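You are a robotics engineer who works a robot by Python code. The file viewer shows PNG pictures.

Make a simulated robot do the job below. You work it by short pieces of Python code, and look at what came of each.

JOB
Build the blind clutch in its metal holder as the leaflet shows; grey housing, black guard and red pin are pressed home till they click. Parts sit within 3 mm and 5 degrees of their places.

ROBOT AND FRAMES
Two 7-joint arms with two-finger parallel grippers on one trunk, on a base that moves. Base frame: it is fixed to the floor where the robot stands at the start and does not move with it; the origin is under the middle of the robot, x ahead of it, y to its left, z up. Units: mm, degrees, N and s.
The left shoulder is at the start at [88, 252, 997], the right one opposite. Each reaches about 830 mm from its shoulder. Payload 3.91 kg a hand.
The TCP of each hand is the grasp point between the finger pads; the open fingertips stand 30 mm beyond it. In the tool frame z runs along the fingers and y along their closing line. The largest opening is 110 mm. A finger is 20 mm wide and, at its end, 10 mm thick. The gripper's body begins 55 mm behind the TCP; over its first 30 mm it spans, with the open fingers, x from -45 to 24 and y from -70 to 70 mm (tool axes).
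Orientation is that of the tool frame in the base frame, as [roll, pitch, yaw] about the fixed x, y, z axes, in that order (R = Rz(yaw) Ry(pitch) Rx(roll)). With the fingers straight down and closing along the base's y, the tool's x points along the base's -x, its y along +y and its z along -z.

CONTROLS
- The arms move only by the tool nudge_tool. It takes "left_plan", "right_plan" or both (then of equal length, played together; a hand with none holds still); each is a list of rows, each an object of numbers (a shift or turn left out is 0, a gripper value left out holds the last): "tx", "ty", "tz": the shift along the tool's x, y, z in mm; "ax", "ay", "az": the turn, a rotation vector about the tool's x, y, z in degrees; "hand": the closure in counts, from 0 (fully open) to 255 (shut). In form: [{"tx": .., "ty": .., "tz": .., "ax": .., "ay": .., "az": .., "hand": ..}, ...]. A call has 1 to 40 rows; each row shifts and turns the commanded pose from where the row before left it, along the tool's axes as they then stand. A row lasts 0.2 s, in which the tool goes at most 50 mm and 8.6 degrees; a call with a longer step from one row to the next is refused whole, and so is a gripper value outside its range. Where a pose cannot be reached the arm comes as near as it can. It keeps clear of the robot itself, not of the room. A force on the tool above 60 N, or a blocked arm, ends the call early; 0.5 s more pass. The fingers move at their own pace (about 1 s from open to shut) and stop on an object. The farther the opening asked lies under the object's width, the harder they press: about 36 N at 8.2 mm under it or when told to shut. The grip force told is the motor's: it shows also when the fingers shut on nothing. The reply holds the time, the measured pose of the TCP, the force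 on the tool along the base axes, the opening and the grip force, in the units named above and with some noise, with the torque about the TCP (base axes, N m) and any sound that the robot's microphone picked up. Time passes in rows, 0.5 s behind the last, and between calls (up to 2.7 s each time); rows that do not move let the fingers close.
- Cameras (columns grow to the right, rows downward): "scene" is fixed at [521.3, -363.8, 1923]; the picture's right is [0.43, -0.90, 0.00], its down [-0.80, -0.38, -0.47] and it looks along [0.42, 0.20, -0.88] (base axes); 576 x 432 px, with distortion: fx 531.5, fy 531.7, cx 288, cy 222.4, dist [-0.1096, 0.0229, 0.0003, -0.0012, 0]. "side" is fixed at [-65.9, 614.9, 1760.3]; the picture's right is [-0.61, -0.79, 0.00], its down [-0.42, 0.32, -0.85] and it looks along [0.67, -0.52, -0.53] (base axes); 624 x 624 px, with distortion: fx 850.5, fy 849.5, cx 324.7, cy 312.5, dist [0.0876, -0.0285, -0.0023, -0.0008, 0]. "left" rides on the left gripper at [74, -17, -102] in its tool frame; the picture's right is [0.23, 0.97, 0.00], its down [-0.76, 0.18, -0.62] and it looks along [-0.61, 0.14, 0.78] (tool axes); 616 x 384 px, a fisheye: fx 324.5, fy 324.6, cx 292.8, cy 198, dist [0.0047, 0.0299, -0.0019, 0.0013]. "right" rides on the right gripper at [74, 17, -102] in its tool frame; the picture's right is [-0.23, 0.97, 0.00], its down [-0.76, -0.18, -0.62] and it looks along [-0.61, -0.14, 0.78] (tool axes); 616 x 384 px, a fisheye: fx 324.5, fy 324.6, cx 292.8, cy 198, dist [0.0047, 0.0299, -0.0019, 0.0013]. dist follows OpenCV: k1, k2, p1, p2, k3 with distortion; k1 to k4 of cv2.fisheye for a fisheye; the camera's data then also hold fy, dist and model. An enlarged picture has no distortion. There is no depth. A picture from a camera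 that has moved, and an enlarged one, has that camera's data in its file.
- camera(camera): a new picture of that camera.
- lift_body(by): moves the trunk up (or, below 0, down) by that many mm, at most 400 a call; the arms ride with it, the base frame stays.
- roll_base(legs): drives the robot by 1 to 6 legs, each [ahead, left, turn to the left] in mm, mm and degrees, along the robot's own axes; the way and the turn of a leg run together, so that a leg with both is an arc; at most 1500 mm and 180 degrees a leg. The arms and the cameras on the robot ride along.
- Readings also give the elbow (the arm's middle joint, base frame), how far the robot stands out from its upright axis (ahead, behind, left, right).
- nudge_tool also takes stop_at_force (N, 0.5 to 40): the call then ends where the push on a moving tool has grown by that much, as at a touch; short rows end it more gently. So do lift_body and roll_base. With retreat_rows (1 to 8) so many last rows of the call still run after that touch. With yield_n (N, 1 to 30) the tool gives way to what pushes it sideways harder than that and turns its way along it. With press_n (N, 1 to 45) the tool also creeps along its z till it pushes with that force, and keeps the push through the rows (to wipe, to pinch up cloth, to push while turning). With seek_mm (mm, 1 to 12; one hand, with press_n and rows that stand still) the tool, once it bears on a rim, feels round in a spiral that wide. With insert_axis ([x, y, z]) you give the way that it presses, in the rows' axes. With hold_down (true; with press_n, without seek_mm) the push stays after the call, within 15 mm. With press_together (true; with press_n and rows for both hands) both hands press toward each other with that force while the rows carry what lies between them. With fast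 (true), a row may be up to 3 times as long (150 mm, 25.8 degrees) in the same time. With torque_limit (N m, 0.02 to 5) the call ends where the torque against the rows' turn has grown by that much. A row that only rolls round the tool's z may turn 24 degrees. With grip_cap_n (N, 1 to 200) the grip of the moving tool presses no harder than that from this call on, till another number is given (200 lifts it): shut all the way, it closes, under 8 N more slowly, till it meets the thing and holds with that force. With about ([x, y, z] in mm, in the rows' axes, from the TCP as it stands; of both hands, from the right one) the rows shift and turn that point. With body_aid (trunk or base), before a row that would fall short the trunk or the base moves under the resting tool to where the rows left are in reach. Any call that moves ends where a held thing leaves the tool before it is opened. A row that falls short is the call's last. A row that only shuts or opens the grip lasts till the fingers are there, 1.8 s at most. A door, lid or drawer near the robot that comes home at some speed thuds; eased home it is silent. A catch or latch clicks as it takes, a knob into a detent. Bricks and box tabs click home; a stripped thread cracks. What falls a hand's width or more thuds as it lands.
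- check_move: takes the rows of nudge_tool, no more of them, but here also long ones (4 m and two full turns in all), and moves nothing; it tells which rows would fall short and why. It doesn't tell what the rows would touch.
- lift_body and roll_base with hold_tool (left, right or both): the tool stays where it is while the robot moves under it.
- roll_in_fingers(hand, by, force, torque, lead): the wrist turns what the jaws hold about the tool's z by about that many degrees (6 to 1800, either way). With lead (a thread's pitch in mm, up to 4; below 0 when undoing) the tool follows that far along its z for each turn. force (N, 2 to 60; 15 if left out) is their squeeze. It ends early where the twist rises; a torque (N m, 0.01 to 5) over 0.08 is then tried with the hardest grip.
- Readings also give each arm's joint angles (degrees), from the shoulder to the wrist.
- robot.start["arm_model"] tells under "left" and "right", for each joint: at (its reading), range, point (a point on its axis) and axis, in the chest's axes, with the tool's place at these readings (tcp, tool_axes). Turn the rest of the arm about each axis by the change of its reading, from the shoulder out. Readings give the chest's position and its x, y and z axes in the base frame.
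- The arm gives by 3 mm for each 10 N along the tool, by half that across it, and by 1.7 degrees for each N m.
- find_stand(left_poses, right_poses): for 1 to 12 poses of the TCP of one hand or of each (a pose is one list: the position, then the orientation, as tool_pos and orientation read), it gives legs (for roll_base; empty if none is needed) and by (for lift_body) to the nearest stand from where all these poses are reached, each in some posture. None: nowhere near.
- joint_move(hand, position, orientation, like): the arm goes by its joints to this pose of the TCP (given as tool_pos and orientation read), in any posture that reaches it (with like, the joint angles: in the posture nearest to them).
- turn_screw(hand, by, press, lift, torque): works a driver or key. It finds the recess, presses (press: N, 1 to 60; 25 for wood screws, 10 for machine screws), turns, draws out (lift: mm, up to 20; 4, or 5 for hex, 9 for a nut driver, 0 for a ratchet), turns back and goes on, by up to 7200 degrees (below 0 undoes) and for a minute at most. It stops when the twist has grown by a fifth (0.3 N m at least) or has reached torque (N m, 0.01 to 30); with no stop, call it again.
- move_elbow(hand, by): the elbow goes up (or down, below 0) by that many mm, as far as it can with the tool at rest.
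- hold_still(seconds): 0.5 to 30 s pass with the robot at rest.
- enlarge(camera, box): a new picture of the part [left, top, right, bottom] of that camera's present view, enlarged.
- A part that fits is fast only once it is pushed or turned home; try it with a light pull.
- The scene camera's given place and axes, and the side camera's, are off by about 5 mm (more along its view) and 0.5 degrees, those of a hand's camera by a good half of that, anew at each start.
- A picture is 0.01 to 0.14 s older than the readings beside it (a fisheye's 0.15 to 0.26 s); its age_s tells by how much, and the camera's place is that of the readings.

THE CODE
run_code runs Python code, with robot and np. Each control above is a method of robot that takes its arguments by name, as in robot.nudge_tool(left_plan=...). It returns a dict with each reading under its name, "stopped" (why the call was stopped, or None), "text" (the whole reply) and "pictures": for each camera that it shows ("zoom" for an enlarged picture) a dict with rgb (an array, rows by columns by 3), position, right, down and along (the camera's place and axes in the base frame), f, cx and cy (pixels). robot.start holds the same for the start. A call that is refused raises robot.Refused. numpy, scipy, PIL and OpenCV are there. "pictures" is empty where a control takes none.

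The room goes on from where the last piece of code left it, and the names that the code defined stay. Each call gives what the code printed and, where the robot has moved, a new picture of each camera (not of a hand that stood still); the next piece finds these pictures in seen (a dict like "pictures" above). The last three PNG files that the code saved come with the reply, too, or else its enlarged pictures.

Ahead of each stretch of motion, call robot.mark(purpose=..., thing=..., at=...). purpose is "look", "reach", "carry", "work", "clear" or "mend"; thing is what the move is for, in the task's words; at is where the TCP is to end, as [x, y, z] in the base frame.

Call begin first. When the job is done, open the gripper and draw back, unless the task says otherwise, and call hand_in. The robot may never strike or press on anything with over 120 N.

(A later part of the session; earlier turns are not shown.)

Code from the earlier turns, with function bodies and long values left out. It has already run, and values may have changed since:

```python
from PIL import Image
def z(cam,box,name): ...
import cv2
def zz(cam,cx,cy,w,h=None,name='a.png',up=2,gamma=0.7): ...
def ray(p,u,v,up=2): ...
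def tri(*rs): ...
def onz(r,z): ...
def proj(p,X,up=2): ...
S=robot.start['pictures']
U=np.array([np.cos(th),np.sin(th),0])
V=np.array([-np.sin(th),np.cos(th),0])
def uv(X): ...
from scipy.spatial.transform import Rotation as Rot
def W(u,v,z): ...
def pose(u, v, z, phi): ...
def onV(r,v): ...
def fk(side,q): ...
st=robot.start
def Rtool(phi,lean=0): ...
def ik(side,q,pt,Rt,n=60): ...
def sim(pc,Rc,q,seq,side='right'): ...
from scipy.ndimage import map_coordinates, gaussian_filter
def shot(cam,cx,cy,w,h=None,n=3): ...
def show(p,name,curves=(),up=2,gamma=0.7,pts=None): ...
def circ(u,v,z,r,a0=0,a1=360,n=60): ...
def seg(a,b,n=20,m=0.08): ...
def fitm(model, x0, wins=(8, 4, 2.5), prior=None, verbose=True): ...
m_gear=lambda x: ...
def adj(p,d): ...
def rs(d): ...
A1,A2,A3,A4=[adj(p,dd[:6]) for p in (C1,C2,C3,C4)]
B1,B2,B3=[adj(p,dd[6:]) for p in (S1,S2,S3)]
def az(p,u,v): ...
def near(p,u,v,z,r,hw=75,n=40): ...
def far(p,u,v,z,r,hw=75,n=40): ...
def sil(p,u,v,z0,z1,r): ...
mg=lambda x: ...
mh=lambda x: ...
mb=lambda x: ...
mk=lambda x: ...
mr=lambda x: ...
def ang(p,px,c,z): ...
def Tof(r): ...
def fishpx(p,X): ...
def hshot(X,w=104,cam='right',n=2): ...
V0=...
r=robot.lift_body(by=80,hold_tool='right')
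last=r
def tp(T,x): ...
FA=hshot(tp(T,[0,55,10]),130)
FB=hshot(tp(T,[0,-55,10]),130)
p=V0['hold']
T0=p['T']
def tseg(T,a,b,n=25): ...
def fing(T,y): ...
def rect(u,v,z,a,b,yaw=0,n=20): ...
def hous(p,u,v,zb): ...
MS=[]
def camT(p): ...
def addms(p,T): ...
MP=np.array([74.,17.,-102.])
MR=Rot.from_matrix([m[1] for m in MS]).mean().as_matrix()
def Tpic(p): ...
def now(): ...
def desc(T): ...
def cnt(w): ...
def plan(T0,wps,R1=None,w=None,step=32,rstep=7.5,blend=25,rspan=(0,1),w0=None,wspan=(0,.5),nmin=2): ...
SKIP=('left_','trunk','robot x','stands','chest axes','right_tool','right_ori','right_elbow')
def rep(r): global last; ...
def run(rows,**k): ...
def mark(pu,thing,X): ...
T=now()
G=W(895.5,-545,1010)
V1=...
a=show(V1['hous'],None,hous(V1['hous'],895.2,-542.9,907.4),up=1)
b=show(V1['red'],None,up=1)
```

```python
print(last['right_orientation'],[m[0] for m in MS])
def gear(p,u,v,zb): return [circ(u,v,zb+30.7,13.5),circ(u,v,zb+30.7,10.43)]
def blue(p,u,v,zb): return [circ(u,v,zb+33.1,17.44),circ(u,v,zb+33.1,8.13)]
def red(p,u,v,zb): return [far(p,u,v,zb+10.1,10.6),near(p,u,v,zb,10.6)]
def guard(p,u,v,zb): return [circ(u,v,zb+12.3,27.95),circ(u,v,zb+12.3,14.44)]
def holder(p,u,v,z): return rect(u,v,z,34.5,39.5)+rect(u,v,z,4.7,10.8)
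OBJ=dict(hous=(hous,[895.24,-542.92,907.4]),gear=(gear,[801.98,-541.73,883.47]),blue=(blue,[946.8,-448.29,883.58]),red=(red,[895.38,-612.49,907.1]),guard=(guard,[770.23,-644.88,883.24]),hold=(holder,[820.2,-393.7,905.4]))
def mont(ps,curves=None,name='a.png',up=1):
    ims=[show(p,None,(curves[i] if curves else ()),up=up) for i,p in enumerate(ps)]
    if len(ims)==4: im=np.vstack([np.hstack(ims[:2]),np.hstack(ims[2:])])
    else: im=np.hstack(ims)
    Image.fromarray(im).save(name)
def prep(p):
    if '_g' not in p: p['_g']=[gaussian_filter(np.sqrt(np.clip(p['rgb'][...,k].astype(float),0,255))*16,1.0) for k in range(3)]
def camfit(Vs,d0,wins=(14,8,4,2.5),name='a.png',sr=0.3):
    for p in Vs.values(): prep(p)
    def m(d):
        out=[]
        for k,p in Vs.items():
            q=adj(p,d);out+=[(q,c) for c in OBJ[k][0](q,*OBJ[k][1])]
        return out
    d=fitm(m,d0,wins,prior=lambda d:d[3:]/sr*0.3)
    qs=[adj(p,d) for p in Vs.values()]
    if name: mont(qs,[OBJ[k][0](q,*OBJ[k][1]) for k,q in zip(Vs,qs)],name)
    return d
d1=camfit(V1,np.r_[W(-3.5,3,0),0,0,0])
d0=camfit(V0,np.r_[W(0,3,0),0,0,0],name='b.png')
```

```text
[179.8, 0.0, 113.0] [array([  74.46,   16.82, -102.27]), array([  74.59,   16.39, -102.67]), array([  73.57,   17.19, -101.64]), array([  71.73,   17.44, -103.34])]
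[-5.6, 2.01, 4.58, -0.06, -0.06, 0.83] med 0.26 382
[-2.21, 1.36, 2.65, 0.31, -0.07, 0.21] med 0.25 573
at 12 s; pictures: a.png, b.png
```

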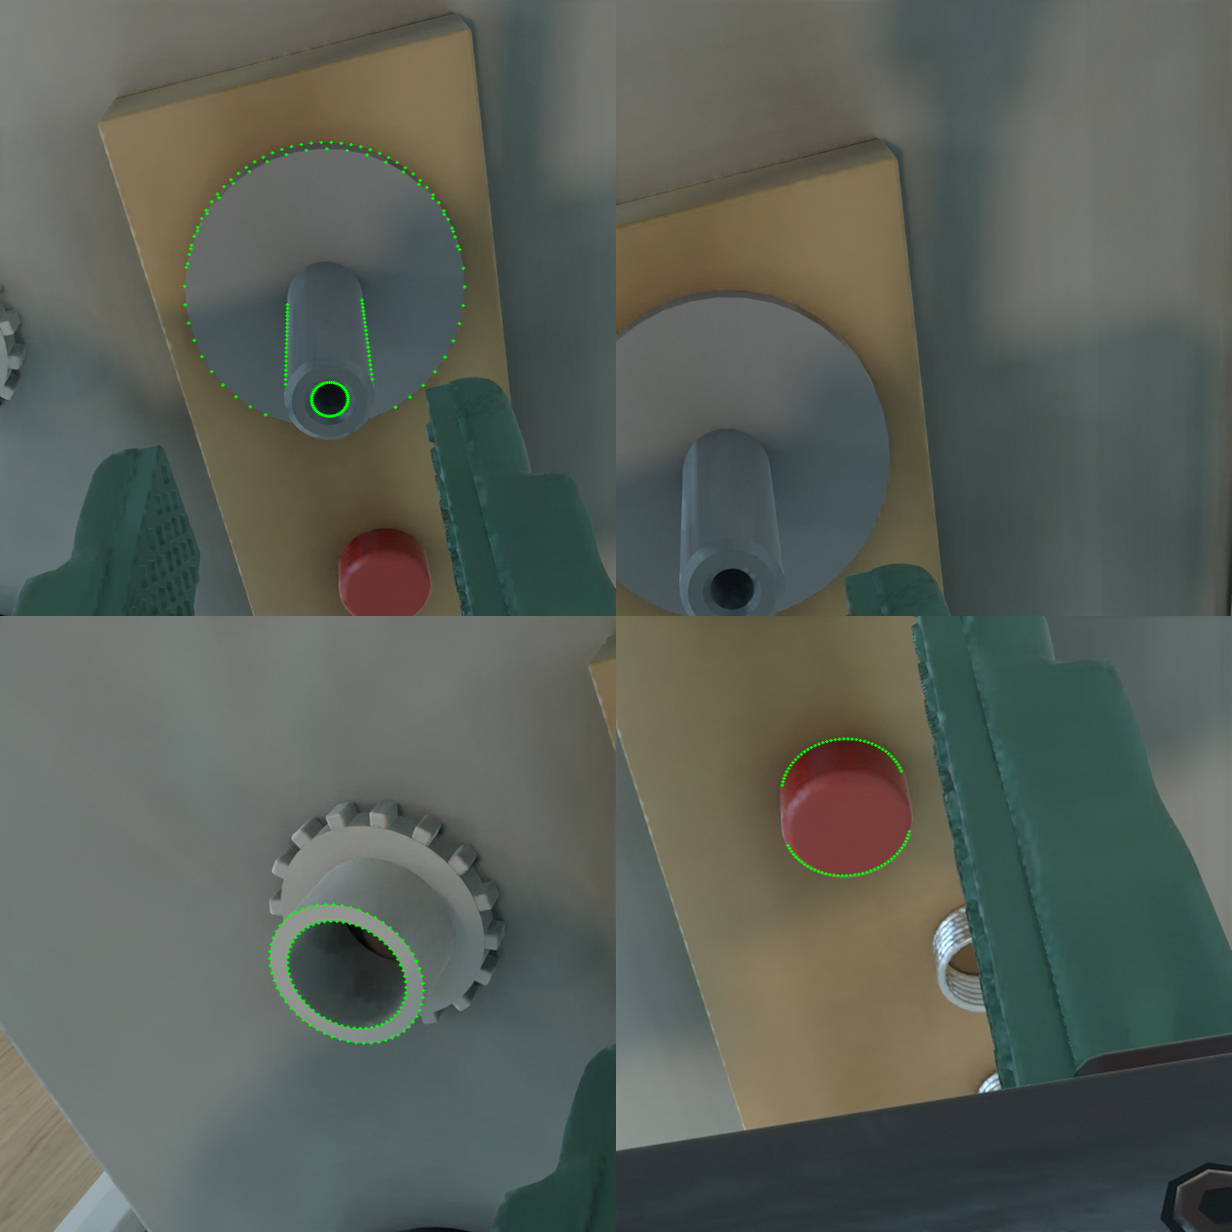

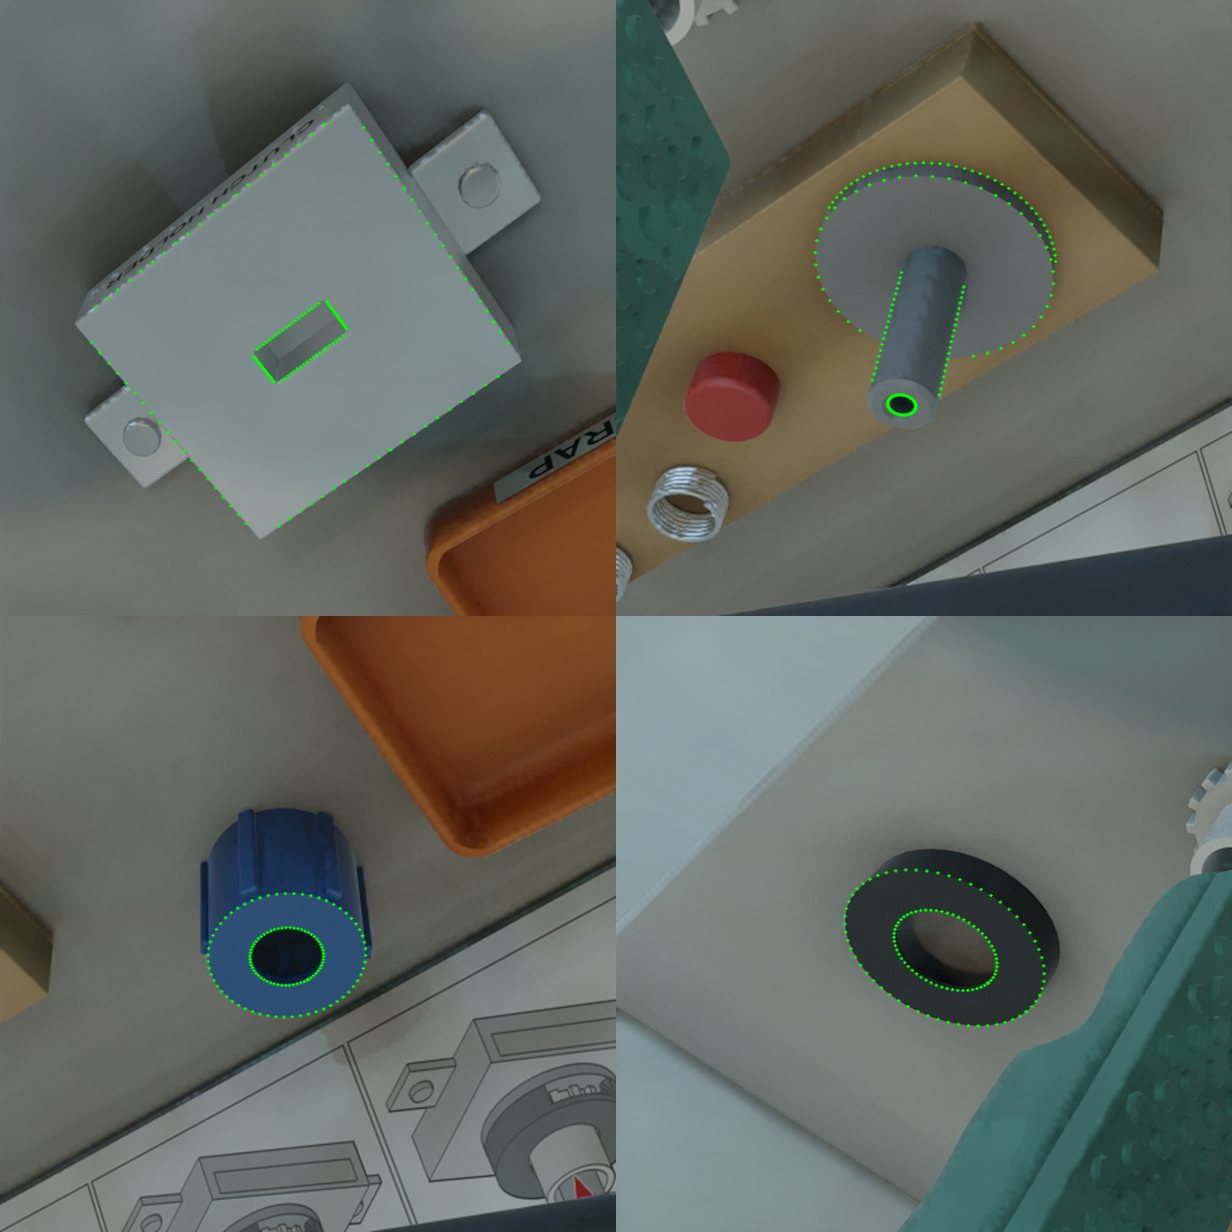

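```python
T=now()
FC=hshot(tp(T,[0,-18,12]),110);FD=hshot(tp(T,[0,18,12]),110)
def intool(p,mp=None,mr=None):
    prep(p);q=dict(p);mp=MP if mp is None else mp;mr=MR if mr is None else mr
    q['position']=mp;q['right'],q['down'],q['along']=mr.T;return q
I0=(np.zeros(3),np.eye(3))
def mf(x):
    out=[]
    for p,y in((FB,-54.9),(FA,54.9),(FC,-18.2),(FD,18.2)):
        q=adj(intool(p),x[:6]);s=np.sign(y);yy=y+s*x[6];h=x[7]
        if p is not FD: out+=[(q,tseg(I0,(-h,yy,28),(-h,yy,0))),(q,tseg(I0,(-8,yy,30),(8,yy,30))),(q,tseg(I0,(h,yy,28),(h,yy,0)))]
        out+=[(q,tseg(I0,(h-.3,yy+s*.7,29.7),(h-.3,yy+s*2.6,29.7),6))]
    return out
xf=fitm(mf,[0,0,0,0,0,0,.3,10],wins=(12,6,3,2),prior=lambda x:np.r_[x[3:6]/.3*2,(x[6]-.3)/.3*2,(x[7]-10)/.3*2])
o=mf(xf);qs=[];cs=[]
for q,c in o:
    if not qs or qs[-1] is not q: qs.append(q);cs.append([])
    cs[-1].append(c)
mont(qs,cs)
```

```text
[-0.11, -0.72, 0.24, -0.29, -0.05, -0.16, 0.61, 8.16] med 0.1 183
at 12 s; pictures: a.png
```

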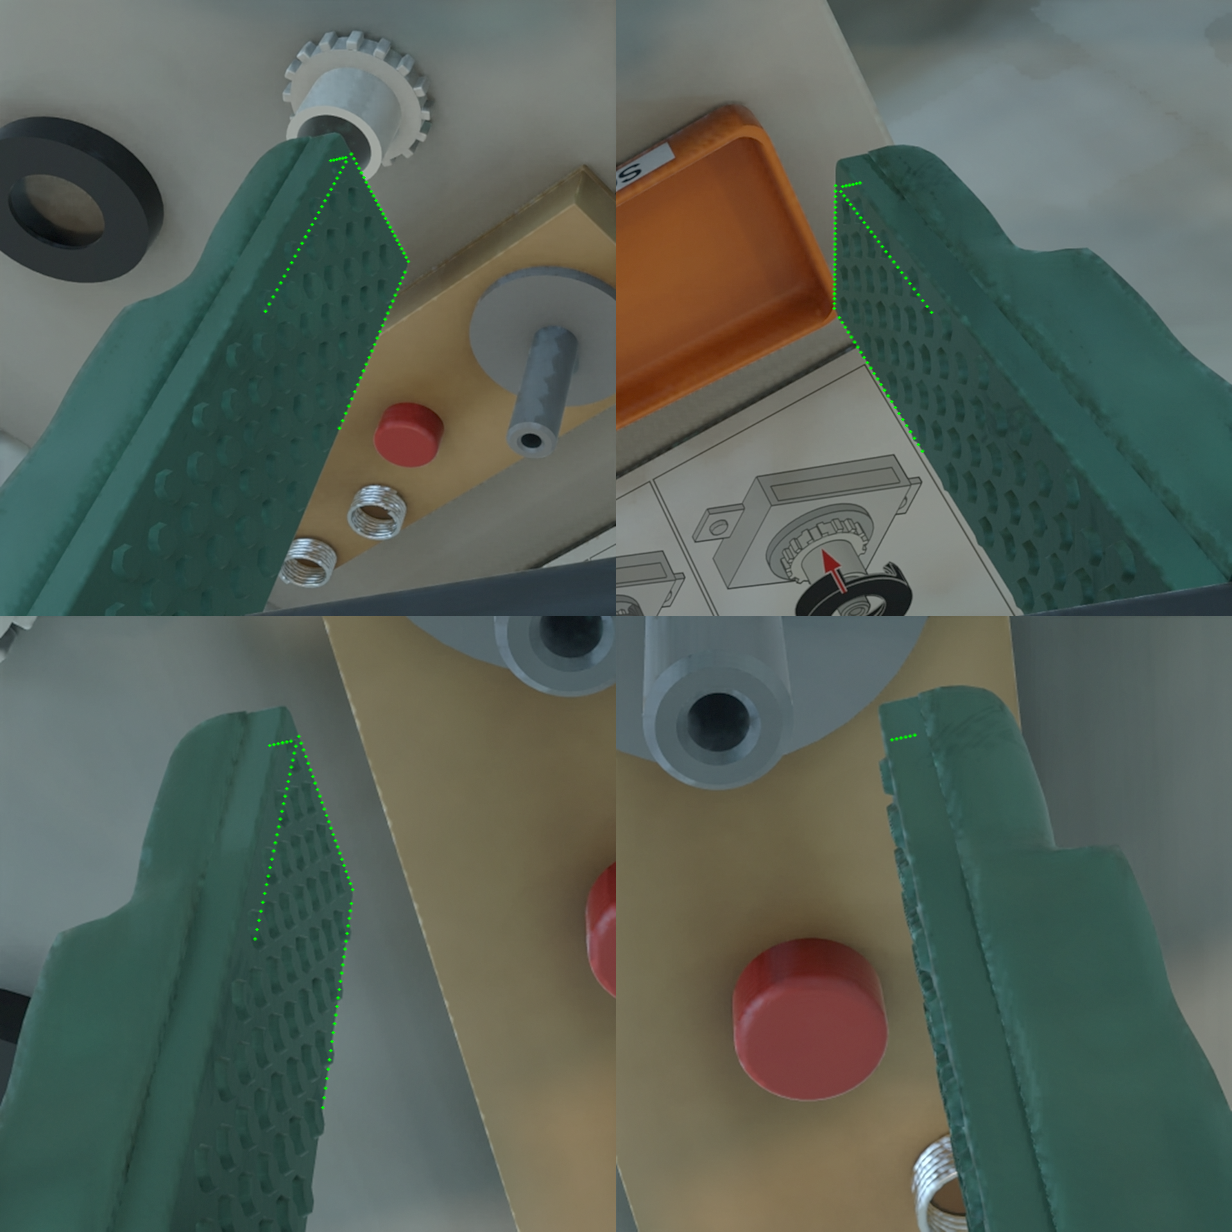

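```python
xf=fitm(mf,[-1.9,-.7,.2,-.29,0,-.16,.6,10],wins=(6,3,2),prior=lambda x:np.r_[x[3:6]/.3*.5,(x[6]-.5)/.3*.5,(x[7]-10)/.3*.5])
def showm(o,name='a.png',up=1):
    qs=[];cs=[]
    for q,c in o:
        if not qs or qs[-1] is not q: qs.append(q);cs.append([])
        cs[-1].append(c)
    mont(qs,cs,name,up)
showm(mf(xf))
q=adj(intool(FA),xf[:6]);CP,CR=camT(q)
def Tvis(q):
    c,R=camT(q);Rt=R@CR.T;return c-Rt@CP,Rt
print(desc(Tvis(adj(V0['hous'],d0))),uv(V0['hous']['T'][0]))
print(desc(Tvis(adj(V1['hous'],d1))),uv(V1['hous']['T'][0]))
```

```text
[-1.69, -0.65, 0.31, -0.27, -0.09, -0.14, 0.6, 9.81] med 0.16 204
uvz [ 786.75 -355.32 1140.66] phi -23.26 tilt(u,v) [0.01 0.15] tip [ 786.76 -355.25 1110.66] [ 790.35 -358.51 1137.1 ]
uvz [ 891.34 -541.34 1014.92] phi -89.51 tilt(u,v) [0.21 0.09] tip [ 891.45 -541.29  984.92] [ 893.99 -544.82 1008.8 ]
at 12 s; pictures: a.png
```

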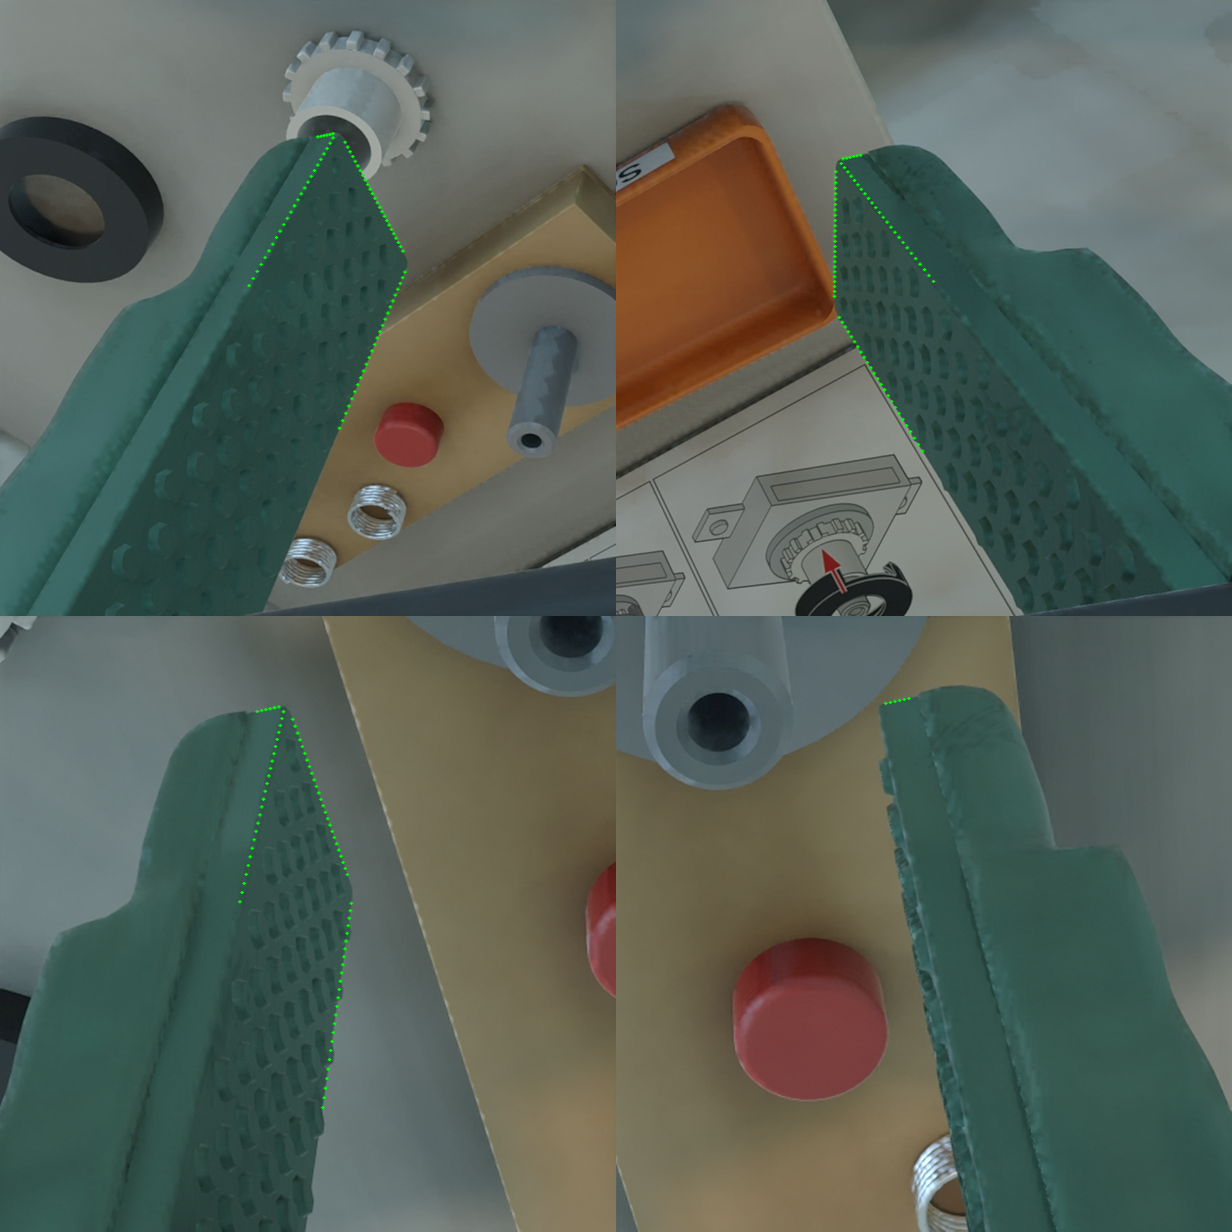

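```python
OFF=W(-3.5,3.4,4.7)
def inM(p,T):
    prep(p);q=dict(p);q['position']=T[0]+T[1]@CP;q['right'],q['down'],q['along']=(T[1]@CR).T;return q
def Tguess():
    a=Tof(last);b=now()
    return (a[0]+b[0])/2+OFF,Rot.from_euler('z',0.3,degrees=True).as_matrix()@Rot.from_matrix([a[1],b[1]]).mean().as_matrix()
def Tadj(T,d): return T[0]+d[:3],Rot.from_rotvec(np.radians(d[3:6])).as_matrix()@T[1]
def mshot(u,v,z,w): return hshot(W(u,v,z)-OFF,w)
def locate(items,T0=None,wins=(16,8,4,2.5),name='a.png',k=6):
    # items: (picture, function(picture)->curves)
    T0=T0 or Tguess()
    def m(d):
        T=Tadj(T0,d);out=[]
        for p,f in items:
            q=inM(p,T);out+=[(q,c) for c in f(q)]
        return out
    d=fitm(m,np.zeros(6),wins,prior=lambda d:np.r_[np.repeat(d[3:]*1.5,k),d[:3]*.2])
    if name: showm(m(d),name)
    T=Tadj(T0,d);print('vis',desc(T));return T
def ob(k): return lambda q:OBJ[k][0](q,*OBJ[k][1])
T=Tvis(adj(V1['hous'],d1))
G=W(895.24,-542.92,946.5);mark('reach','grey housing',G-OFF)
run(plan(T,[G+[0,0,40],G],Rtool(-90),step=22));
p=mshot(895,-543,925,230);pg=mshot(802,-542,905,130)
def housg(q,u=895.24,v=-542.92,zb=907.4): return [circ(u,v,zb+50.8,3.02),near(q,u,v,zb+5,28,60),near(q,u,v,zb,28,60)]+sil(q,u,v,zb+5,zb+49,7.4)
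T=locate([(p,housg),(pg,ob('gear'))])
```

```text
clock: 13.3 | right_ft_force: [-0.4, -0.1, -0.7] | right_wrist_torque: [0.04, 0.0, 0.0] | right_gripper_width: 36.4 | right_grasp_force: 0.2 | right_joint angles: [137.6, 49.2, -103.2, 89.2, -79.5, 89.5, -73.8] | right joints allow a turn about the tool's z of: [250.0, -100.0] | chest position: [534.7, 163.4, 1081.7] | stops so far: 1
   uvz [ 898.77 -547.94  942.71] phi -90.57 tilt(u,v) [-0.26 -0.02] tip [ 898.63 -547.95  912.71] read [ 899.63 -547.65  942.3 ] elbow [ 595. -605. 1132.]
[-1.64, -0.16, -0.03, -1.44, -0.08, -0.01] med 0.66 200
vis uvz [ 894.12 -543.9   947.17] phi -90.24 tilt(u,v) [-0.81 -1.31] tip [ 893.7  -544.58  917.18]
at 13 s; pictures: scene, right, side, a.png
```

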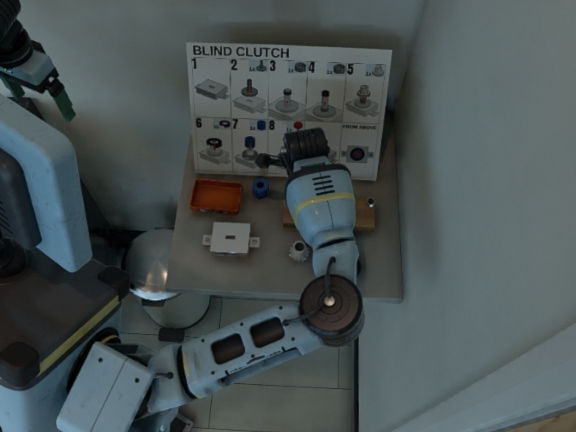

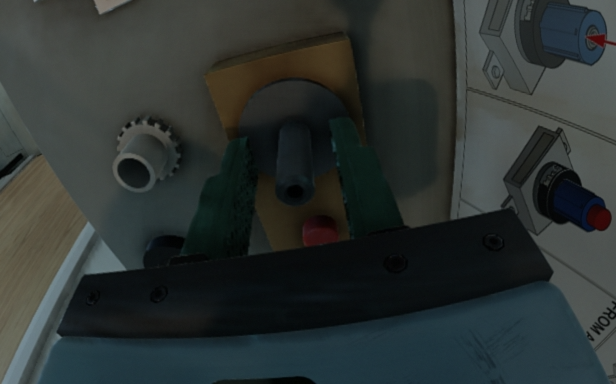

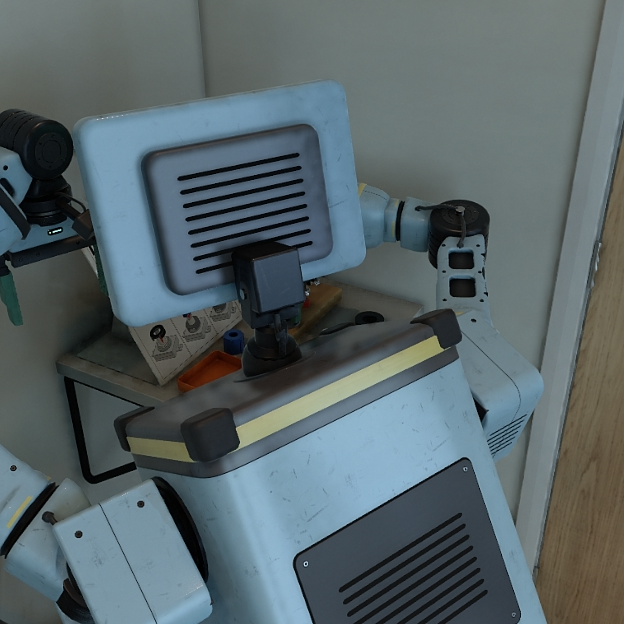

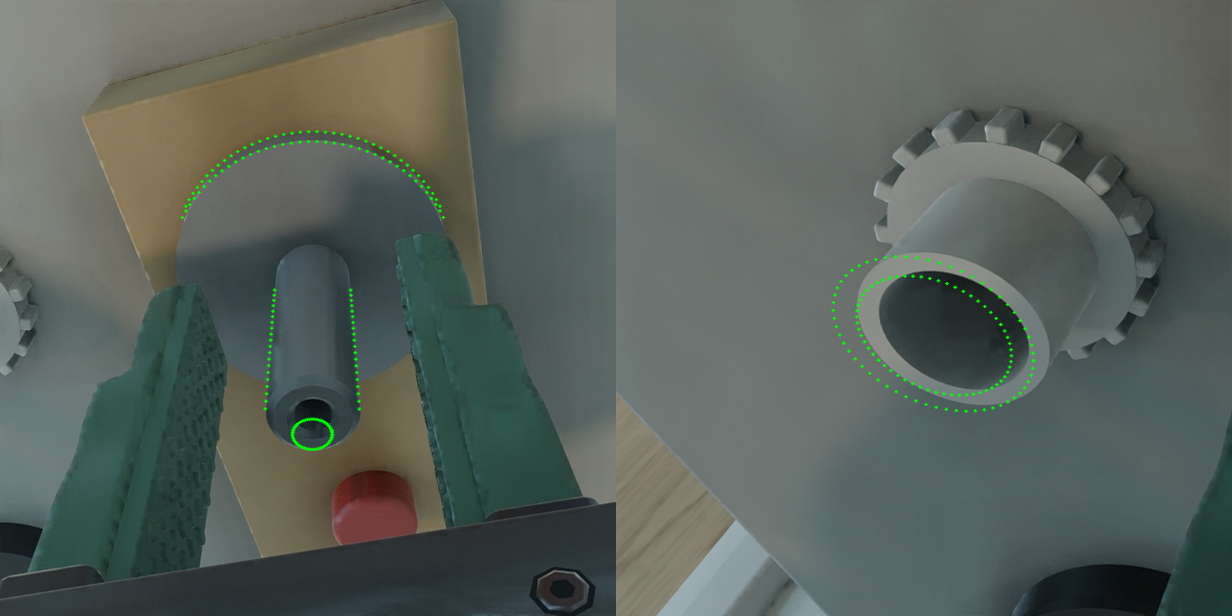

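```python
def coarse(model,x0,idx,rng,st,sig=2.0):
    # grid search over a few parameters (linearised in the picture) for the strongest edges along the curves' normals
    x0=np.array(x0,float);base=model(x0);J=[]
    for i in idx:
        x=x0.copy();x[i]+=1;J.append([proj(p,c,1)-proj(p0,c0,1) for (p,c),(p0,c0) in zip(model(x),base)])
    g=np.stack(np.meshgrid(*[np.arange(-r,r+1e-6,st) for r in rng],indexing='ij'),-1).reshape(-1,len(idx));sc=np.zeros(len(g));cache={}
    for j,(p,c) in enumerate(base):
        key=id(p['_g'])
        if key not in cache:
            G=np.stack([gaussian_filter(a,sig) for a in p['_g']],-1);cache[key]=(np.gradient(G,axis=1),np.gradient(G,axis=0))
        gx,gy=cache[key];q=proj(p,c,1);t=np.gradient(q,axis=0);t/=np.linalg.norm(t,axis=1)[:,None]
        Q=q[None]+sum(g[:,i,None,None]*J[i][j][None] for i in range(len(idx)))
        xi=np.clip(Q[...,0].round().astype(int),0,gx.shape[1]-1);yi=np.clip(Q[...,1].round().astype(int),0,gx.shape[0]-1)
        e=np.linalg.norm(-gx[yi,xi]*t[None,:,1,None]+gy[yi,xi]*t[None,:,0,None],axis=-1)
        sc+=np.sqrt(e).sum(1)
    x0[list(idx)]+=g[sc.argmax()];return x0
def locate(items,T0=None,wins=(5,3,2),name='a.png',k=6,rng=(3.6,3.6,3.6)):
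    T0=T0 or Tguess()
    def m(d):
        T=Tadj(T0,d);out=[]
        for p,f in items:
            q=inM(p,T);out+=[(q,c) for c in f(q)]
        return out
    d=coarse(m,np.zeros(6),(0,1,2),rng,0.3)
    d=fitm(m,d,wins,prior=lambda d:np.r_[np.repeat(d[3:]*1.5,k),d[:3]*.2])
    if name: showm(m(d),name)
    T=Tadj(T0,d);print('vis',desc(T));return T
Ta=locate([(p,housg),(pg,ob('gear'))],name=None)
p2=mshot(895,-543,925,230);pg2=mshot(802,-542,905,130);print(p['age_s'],p2['age_s'],np.abs(p2['rgb']-p['rgb']).mean())
T=locate([(p2,housg),(pg2,ob('gear'))])
```

```text
[-1.87, 0.63, 5.49, 0.19, 0.03, -0.3] med 0.25 307
vis uvz [ 894.23 -543.08  952.69] phi -90.54 tilt(u,v) [-0.28  0.23] tip [ 894.08 -542.96  922.69]
0.213 0.213 2.214005049333783
[-1.87, 0.64, 5.5, 0.19, 0.03, -0.3] med 0.25 309
vis uvz [ 894.23 -543.07  952.7 ] phi -90.53 tilt(u,v) [-0.28  0.22] tip [ 894.08 -542.95  922.7 ]
at 13 s; pictures: a.png
```

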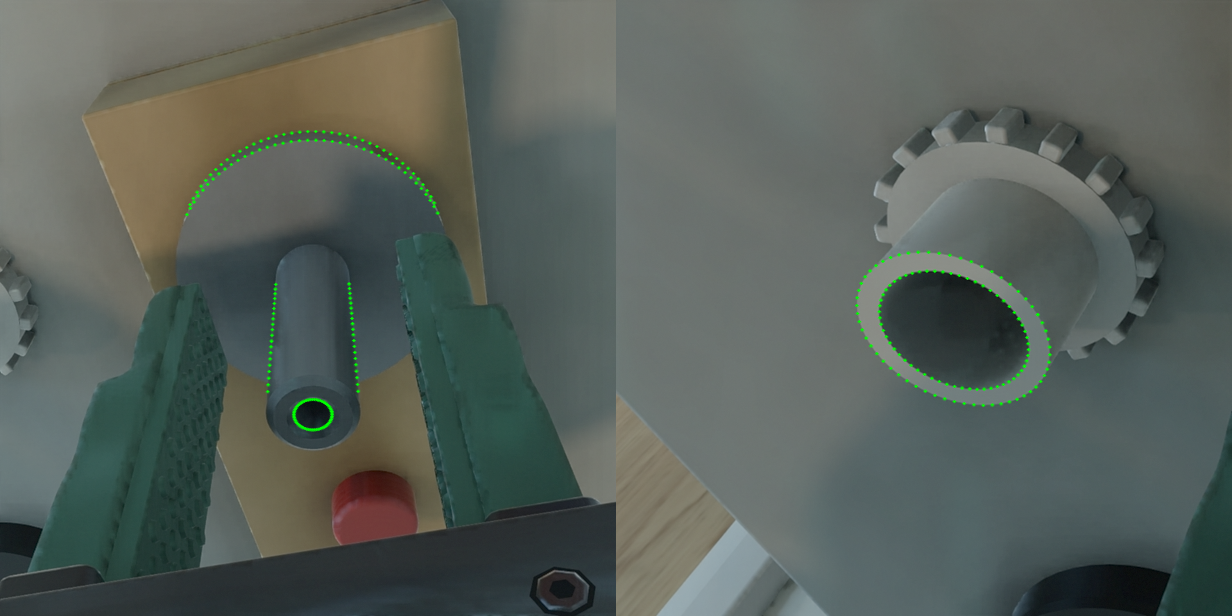

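```python
OFF=W(-4,3.8,3.8)
def shift(T,d): return dict(zip(('tx','ty','tz'),map(float,T[1].T@d)))
run([dict(shift(T,W(0.9,0,0)),hand=cnt(22)),{'hand':255},{},{}]);
p2=mshot(895,-543,925,230);pg2=mshot(802,-542,905,130)
def block(q): return [seg((860.7,-503.3,907.3),(929.3,-503.3,907.3))]
T=locate([(p2,housg),(pg2,ob('gear'))])
```

```text
clock: 14.7 | right_ft_force: [0.2, 0.5, 1.5] | right_mean force: [-0.38, -0.04, 0.99] | right_wrist_torque: [0.0, -0.02, -0.03] | right_gripper_width: 13.5 | right_grasp_force: 36.1 | right_joint angles: [137.5, 49.0, -103.1, 88.9, -79.5, 89.5, -73.9] | right joints allow a turn about the tool's z of: [250.0, -90.0] | chest position: [534.5, 163.5, 1081.7] | stops so far: 1
   uvz [ 898.38 -547.75  943.59] phi -90.60 tilt(u,v) [-0.24 -0.01] tip [ 898.25 -547.76  913.59] read [ 899.47 -546.5   943.4 ] elbow [ 598. -602. 1132.]
[1.03, 1.52, -0.36, 0.11, 0.2, -0.2] med 0.32 229
vis uvz [ 896.47 -542.32  946.94] phi -90.40 tilt(u,v) [-0.41  0.17] tip [ 896.26 -542.23  916.94]
at 15 s; pictures: scene, right, side, a.png
```

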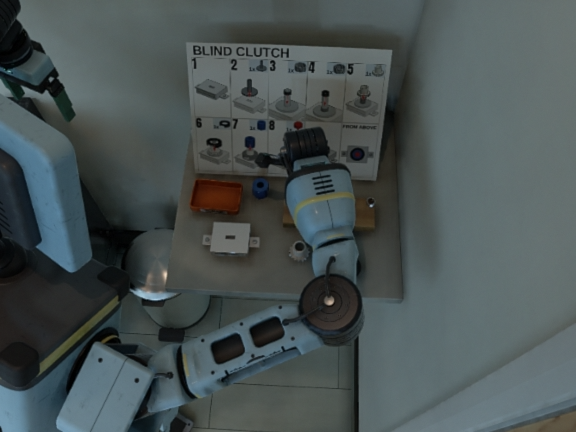

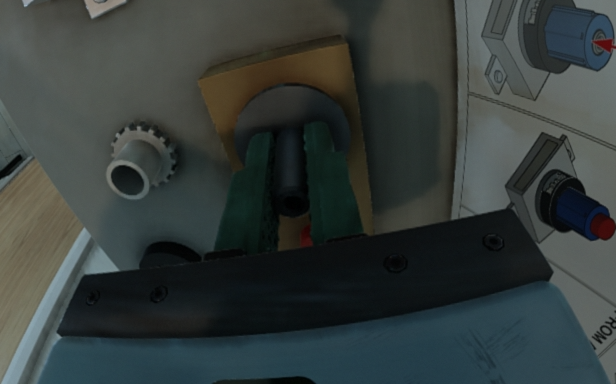

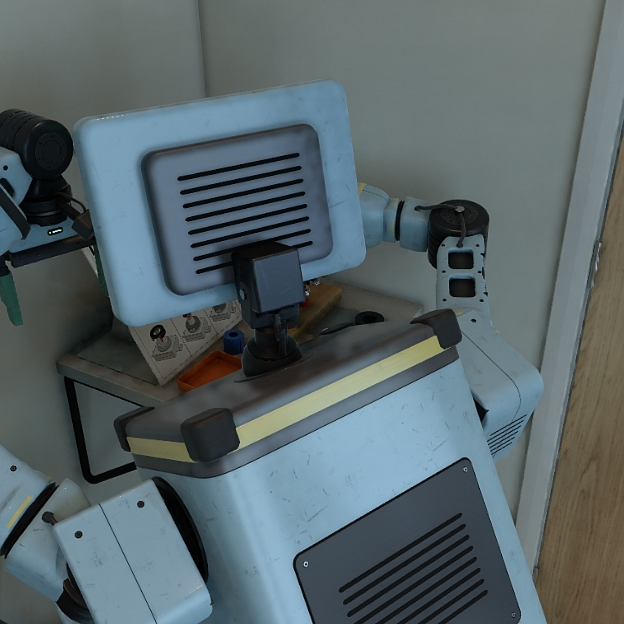

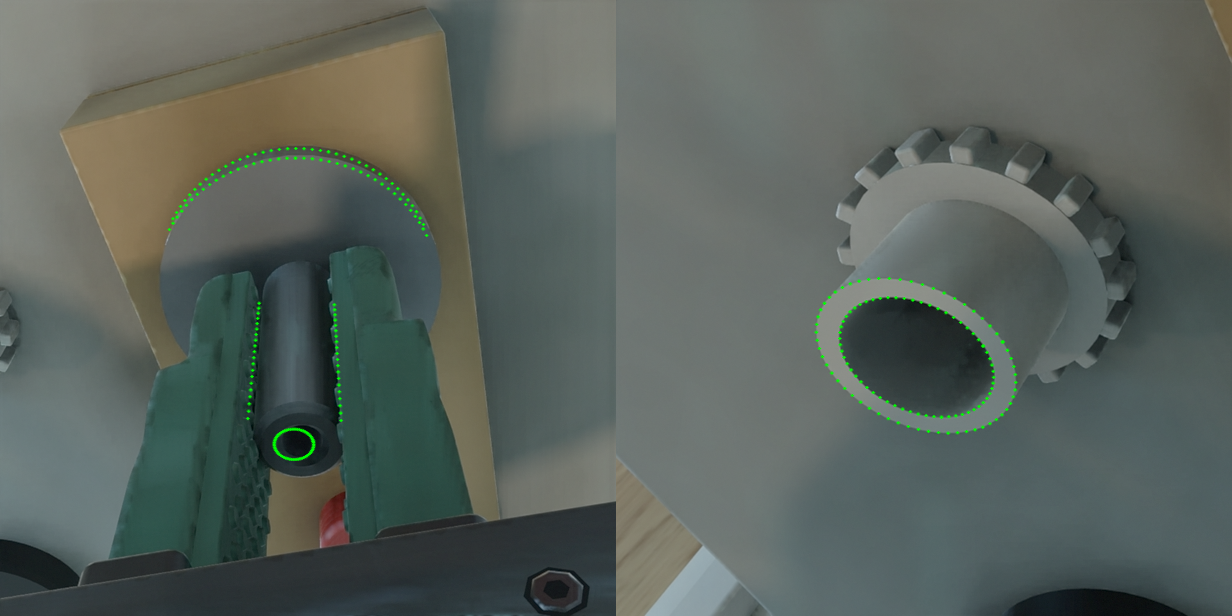

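```python
Tg_h=T
G=W(820.2,-393.3,946.9-2+34);mark('carry','grey housing',G-OFF)
run(plan(T,[T[0]+[0,0,50],G+[0,0,16],G],Rtool(-90.4),step=24,blend=22)+[{},{}]);
pa=mshot(820,-394,915,260);pb=mshot(895,-543,907,110)
pl=hshot(W(895,-543,907)-OFF,104,cam='left');pl2=hshot(W(820,-394,920)-OFF,104,cam='left')
mont([pa,pb,pl,pl2])
sc=shot('scene',310,210,96,72);show(sc,'b.png');
```

```text
clock: 17.8 | right_ft_force: [-0.3, 0.6, 0.1] | right_mean force: [-0.12, 0.05, -0.38] | right_wrist_torque: [0.03, -0.01, -0.01] | right_gripper_width: 13.5 | right_grasp_force: 35.8 | right_joint angles: [144.9, 49.2, -100.6, 119.8, -73.9, 88.8, -43.6] | right joints allow a turn about the tool's z of: [220.0, -130.0] | chest position: [535.1, 163.9, 1082.9] | stops so far: 1
   uvz [ 821.94 -398.97  974.49] phi -90.56 tilt(u,v) [ 0.5  -0.34] tip [ 822.2  -399.15  944.49] read [ 823.12 -396.98  973.8 ] elbow [ 585. -599. 1164.]
at 18 s; pictures: scene, right, side, a.png, b.png
```

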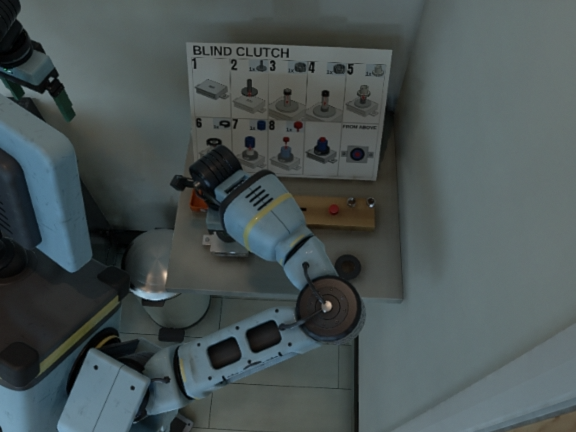

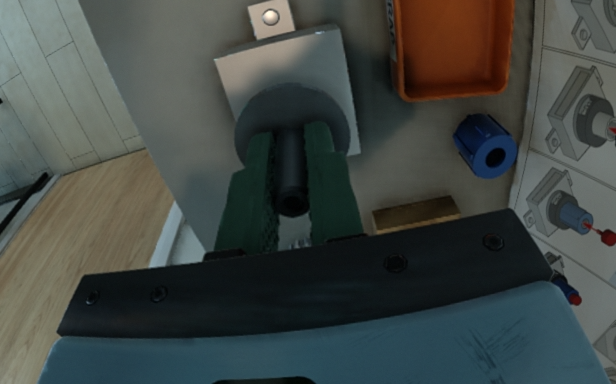

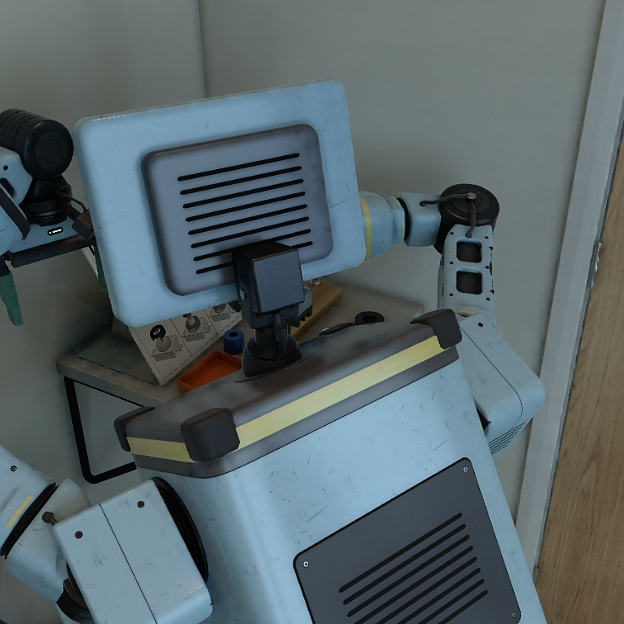

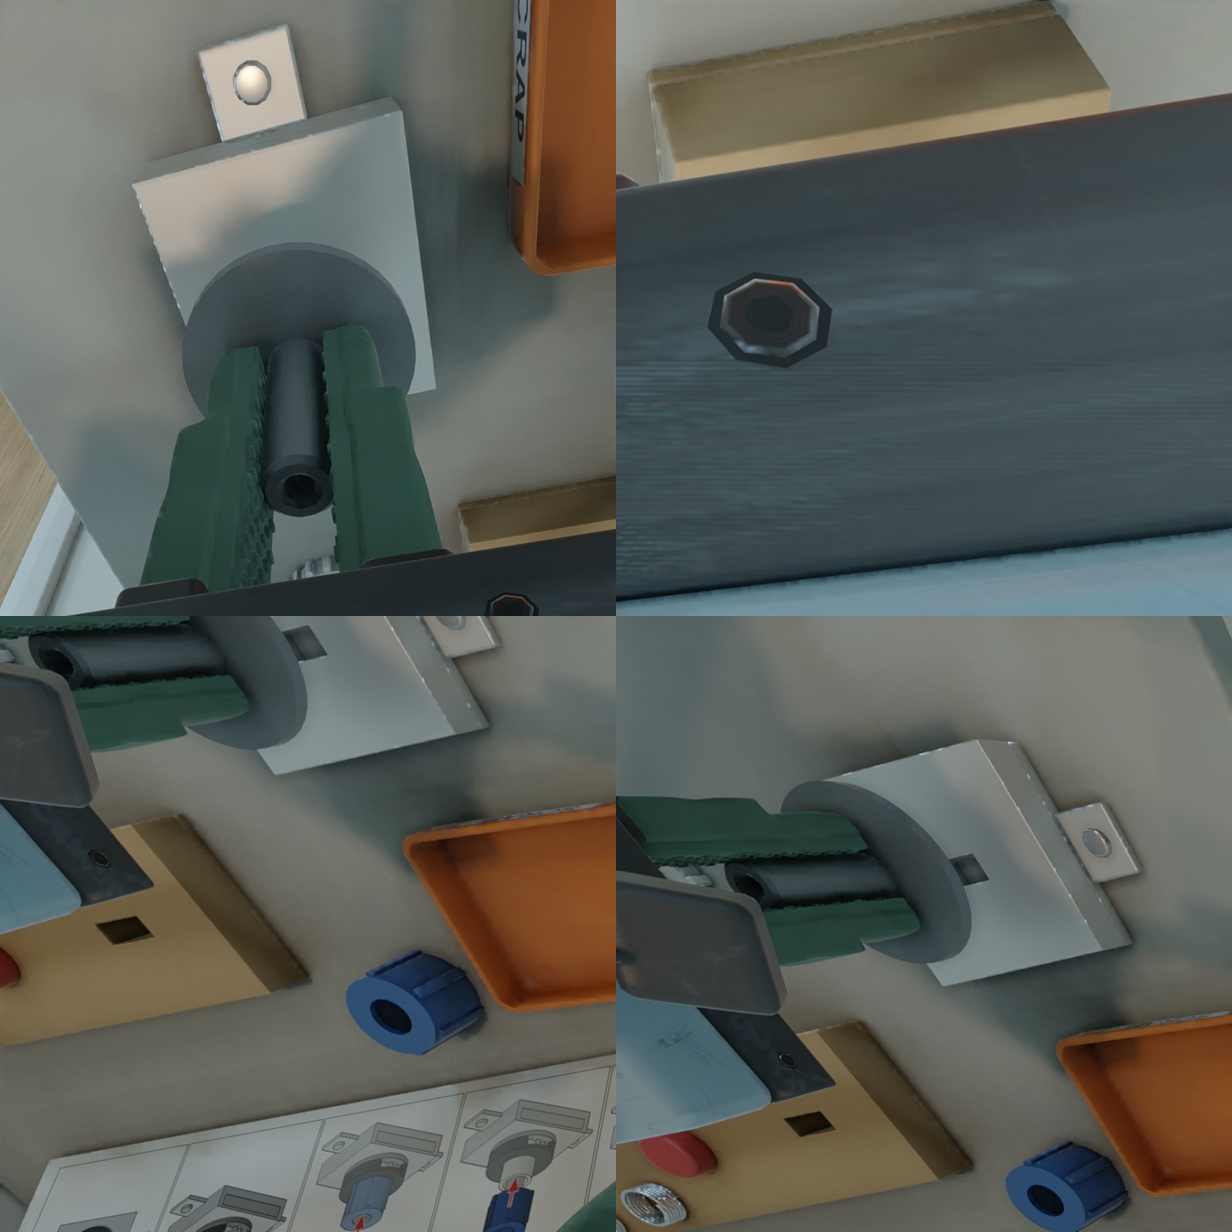

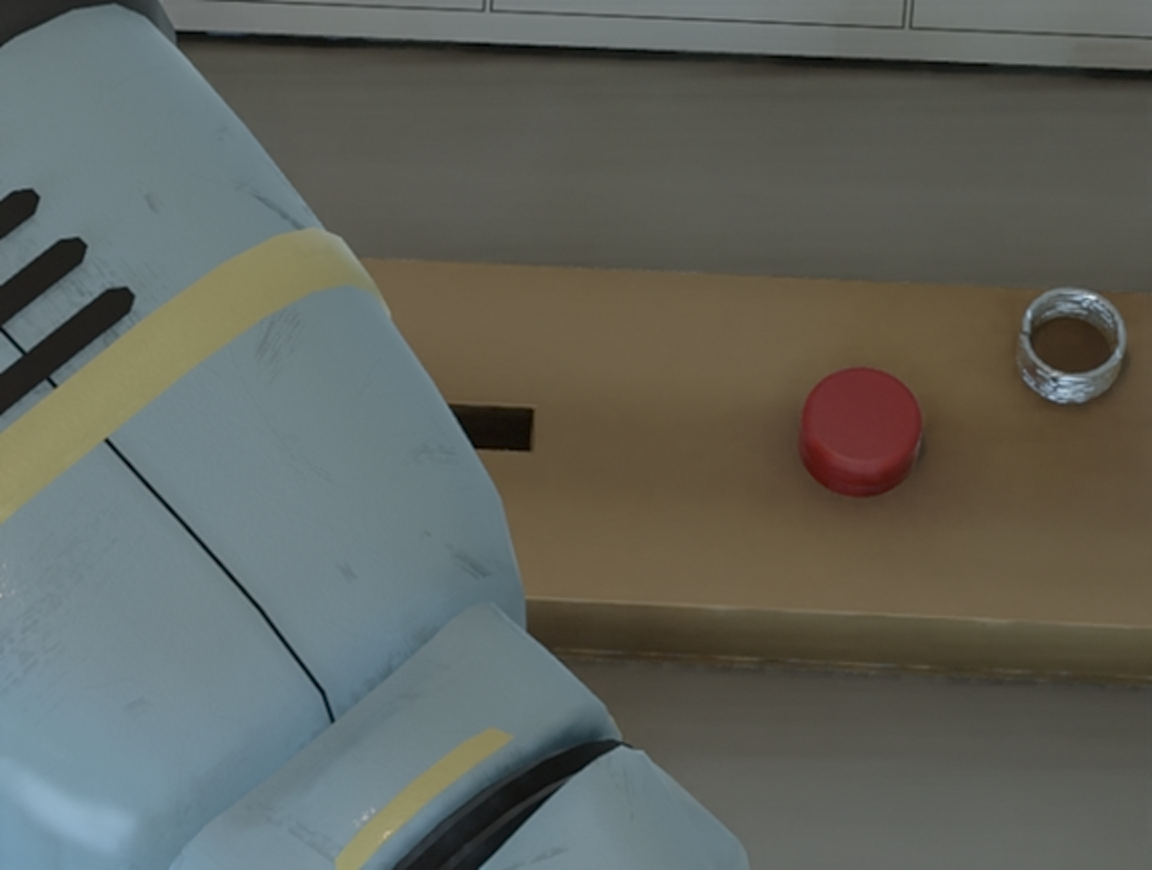

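```python
HU,HV,HZ=820.2,-393.7,905.4
# refine the holder's outline in the fixed views
mho=lambda x:[(A2,c) for c in rect(x[0],x[1],x[2],x[3],x[4],x[7])+rect(x[0],x[1],x[2],x[5],x[6],x[7])]+[(B2,c) for c in [rect(x[0],x[1],x[2],x[3],x[4],x[7])[i] for i in(0,3)]+rect(x[0],x[1],x[2],x[5],x[6],x[7])]
xo=fitm(mho,[HU,HV,HZ,34.5,39.5,4.7,10.8,0],wins=(3,2))
HU,HV,HZ=xo[:3]
def hedge(q,back=-35,front=8):
    a,b=34.6,39.5
    return [seg((HU-a,HV+b,HZ-.1),(HU+a,HV+b,HZ-.1),30),seg((HU+a,HV+b,HZ),(HU+a,HV+back,HZ),30),seg((HU-a,HV+b,HZ),(HU-a,HV+front,HZ),30)]
ph=mshot(HU,HV+22,HZ,170);pbl=mshot(946.8,-448.3,910,104);pp=hshot(tp(now(),[0,0,18]),160)
T=locate([(ph,hedge),(pbl,ob('blue'))])
def held(T,p,f,x0,rng=(3,3,3),wins=(5,3,2),name='b.png',prior=None):
    q=inM(p,T);m=lambda x:[(q,c) for c in f(q,*x)]
    x=coarse(m,x0,(0,1,2),rng,.3);x=fitm(m,x,wins,prior=prior)
    if name: showm(m(x),name,up=2)
    return x
fh=lambda q,u,v,zb:[circ(u,v,zb+50.8,3.02),near(q,u,v,zb+5,28,110),near(q,u,v,zb,28,70),far(q,u,v,zb+50.9,7.4,60)]
xh2=held(T,pp,fh,uv(T[0])+[0,0,-39.5])
```

```text
[820.25, -393.51, 905.15, 34.83, 39.64, 4.55, 10.58, 0.05] med 0.24 280
[0.25, 0.14, -0.64, 0.03, -0.15, -0.28] med 0.24 224
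vis uvz [ 818.82 -394.14  977.31] phi -90.51 tilt(u,v) [ 0.6  -0.35] tip [ 819.13 -394.33  947.31]
[819.02, -394.98, 936.95] med 0.31 135
at 18 s; pictures: a.png, b.png
```

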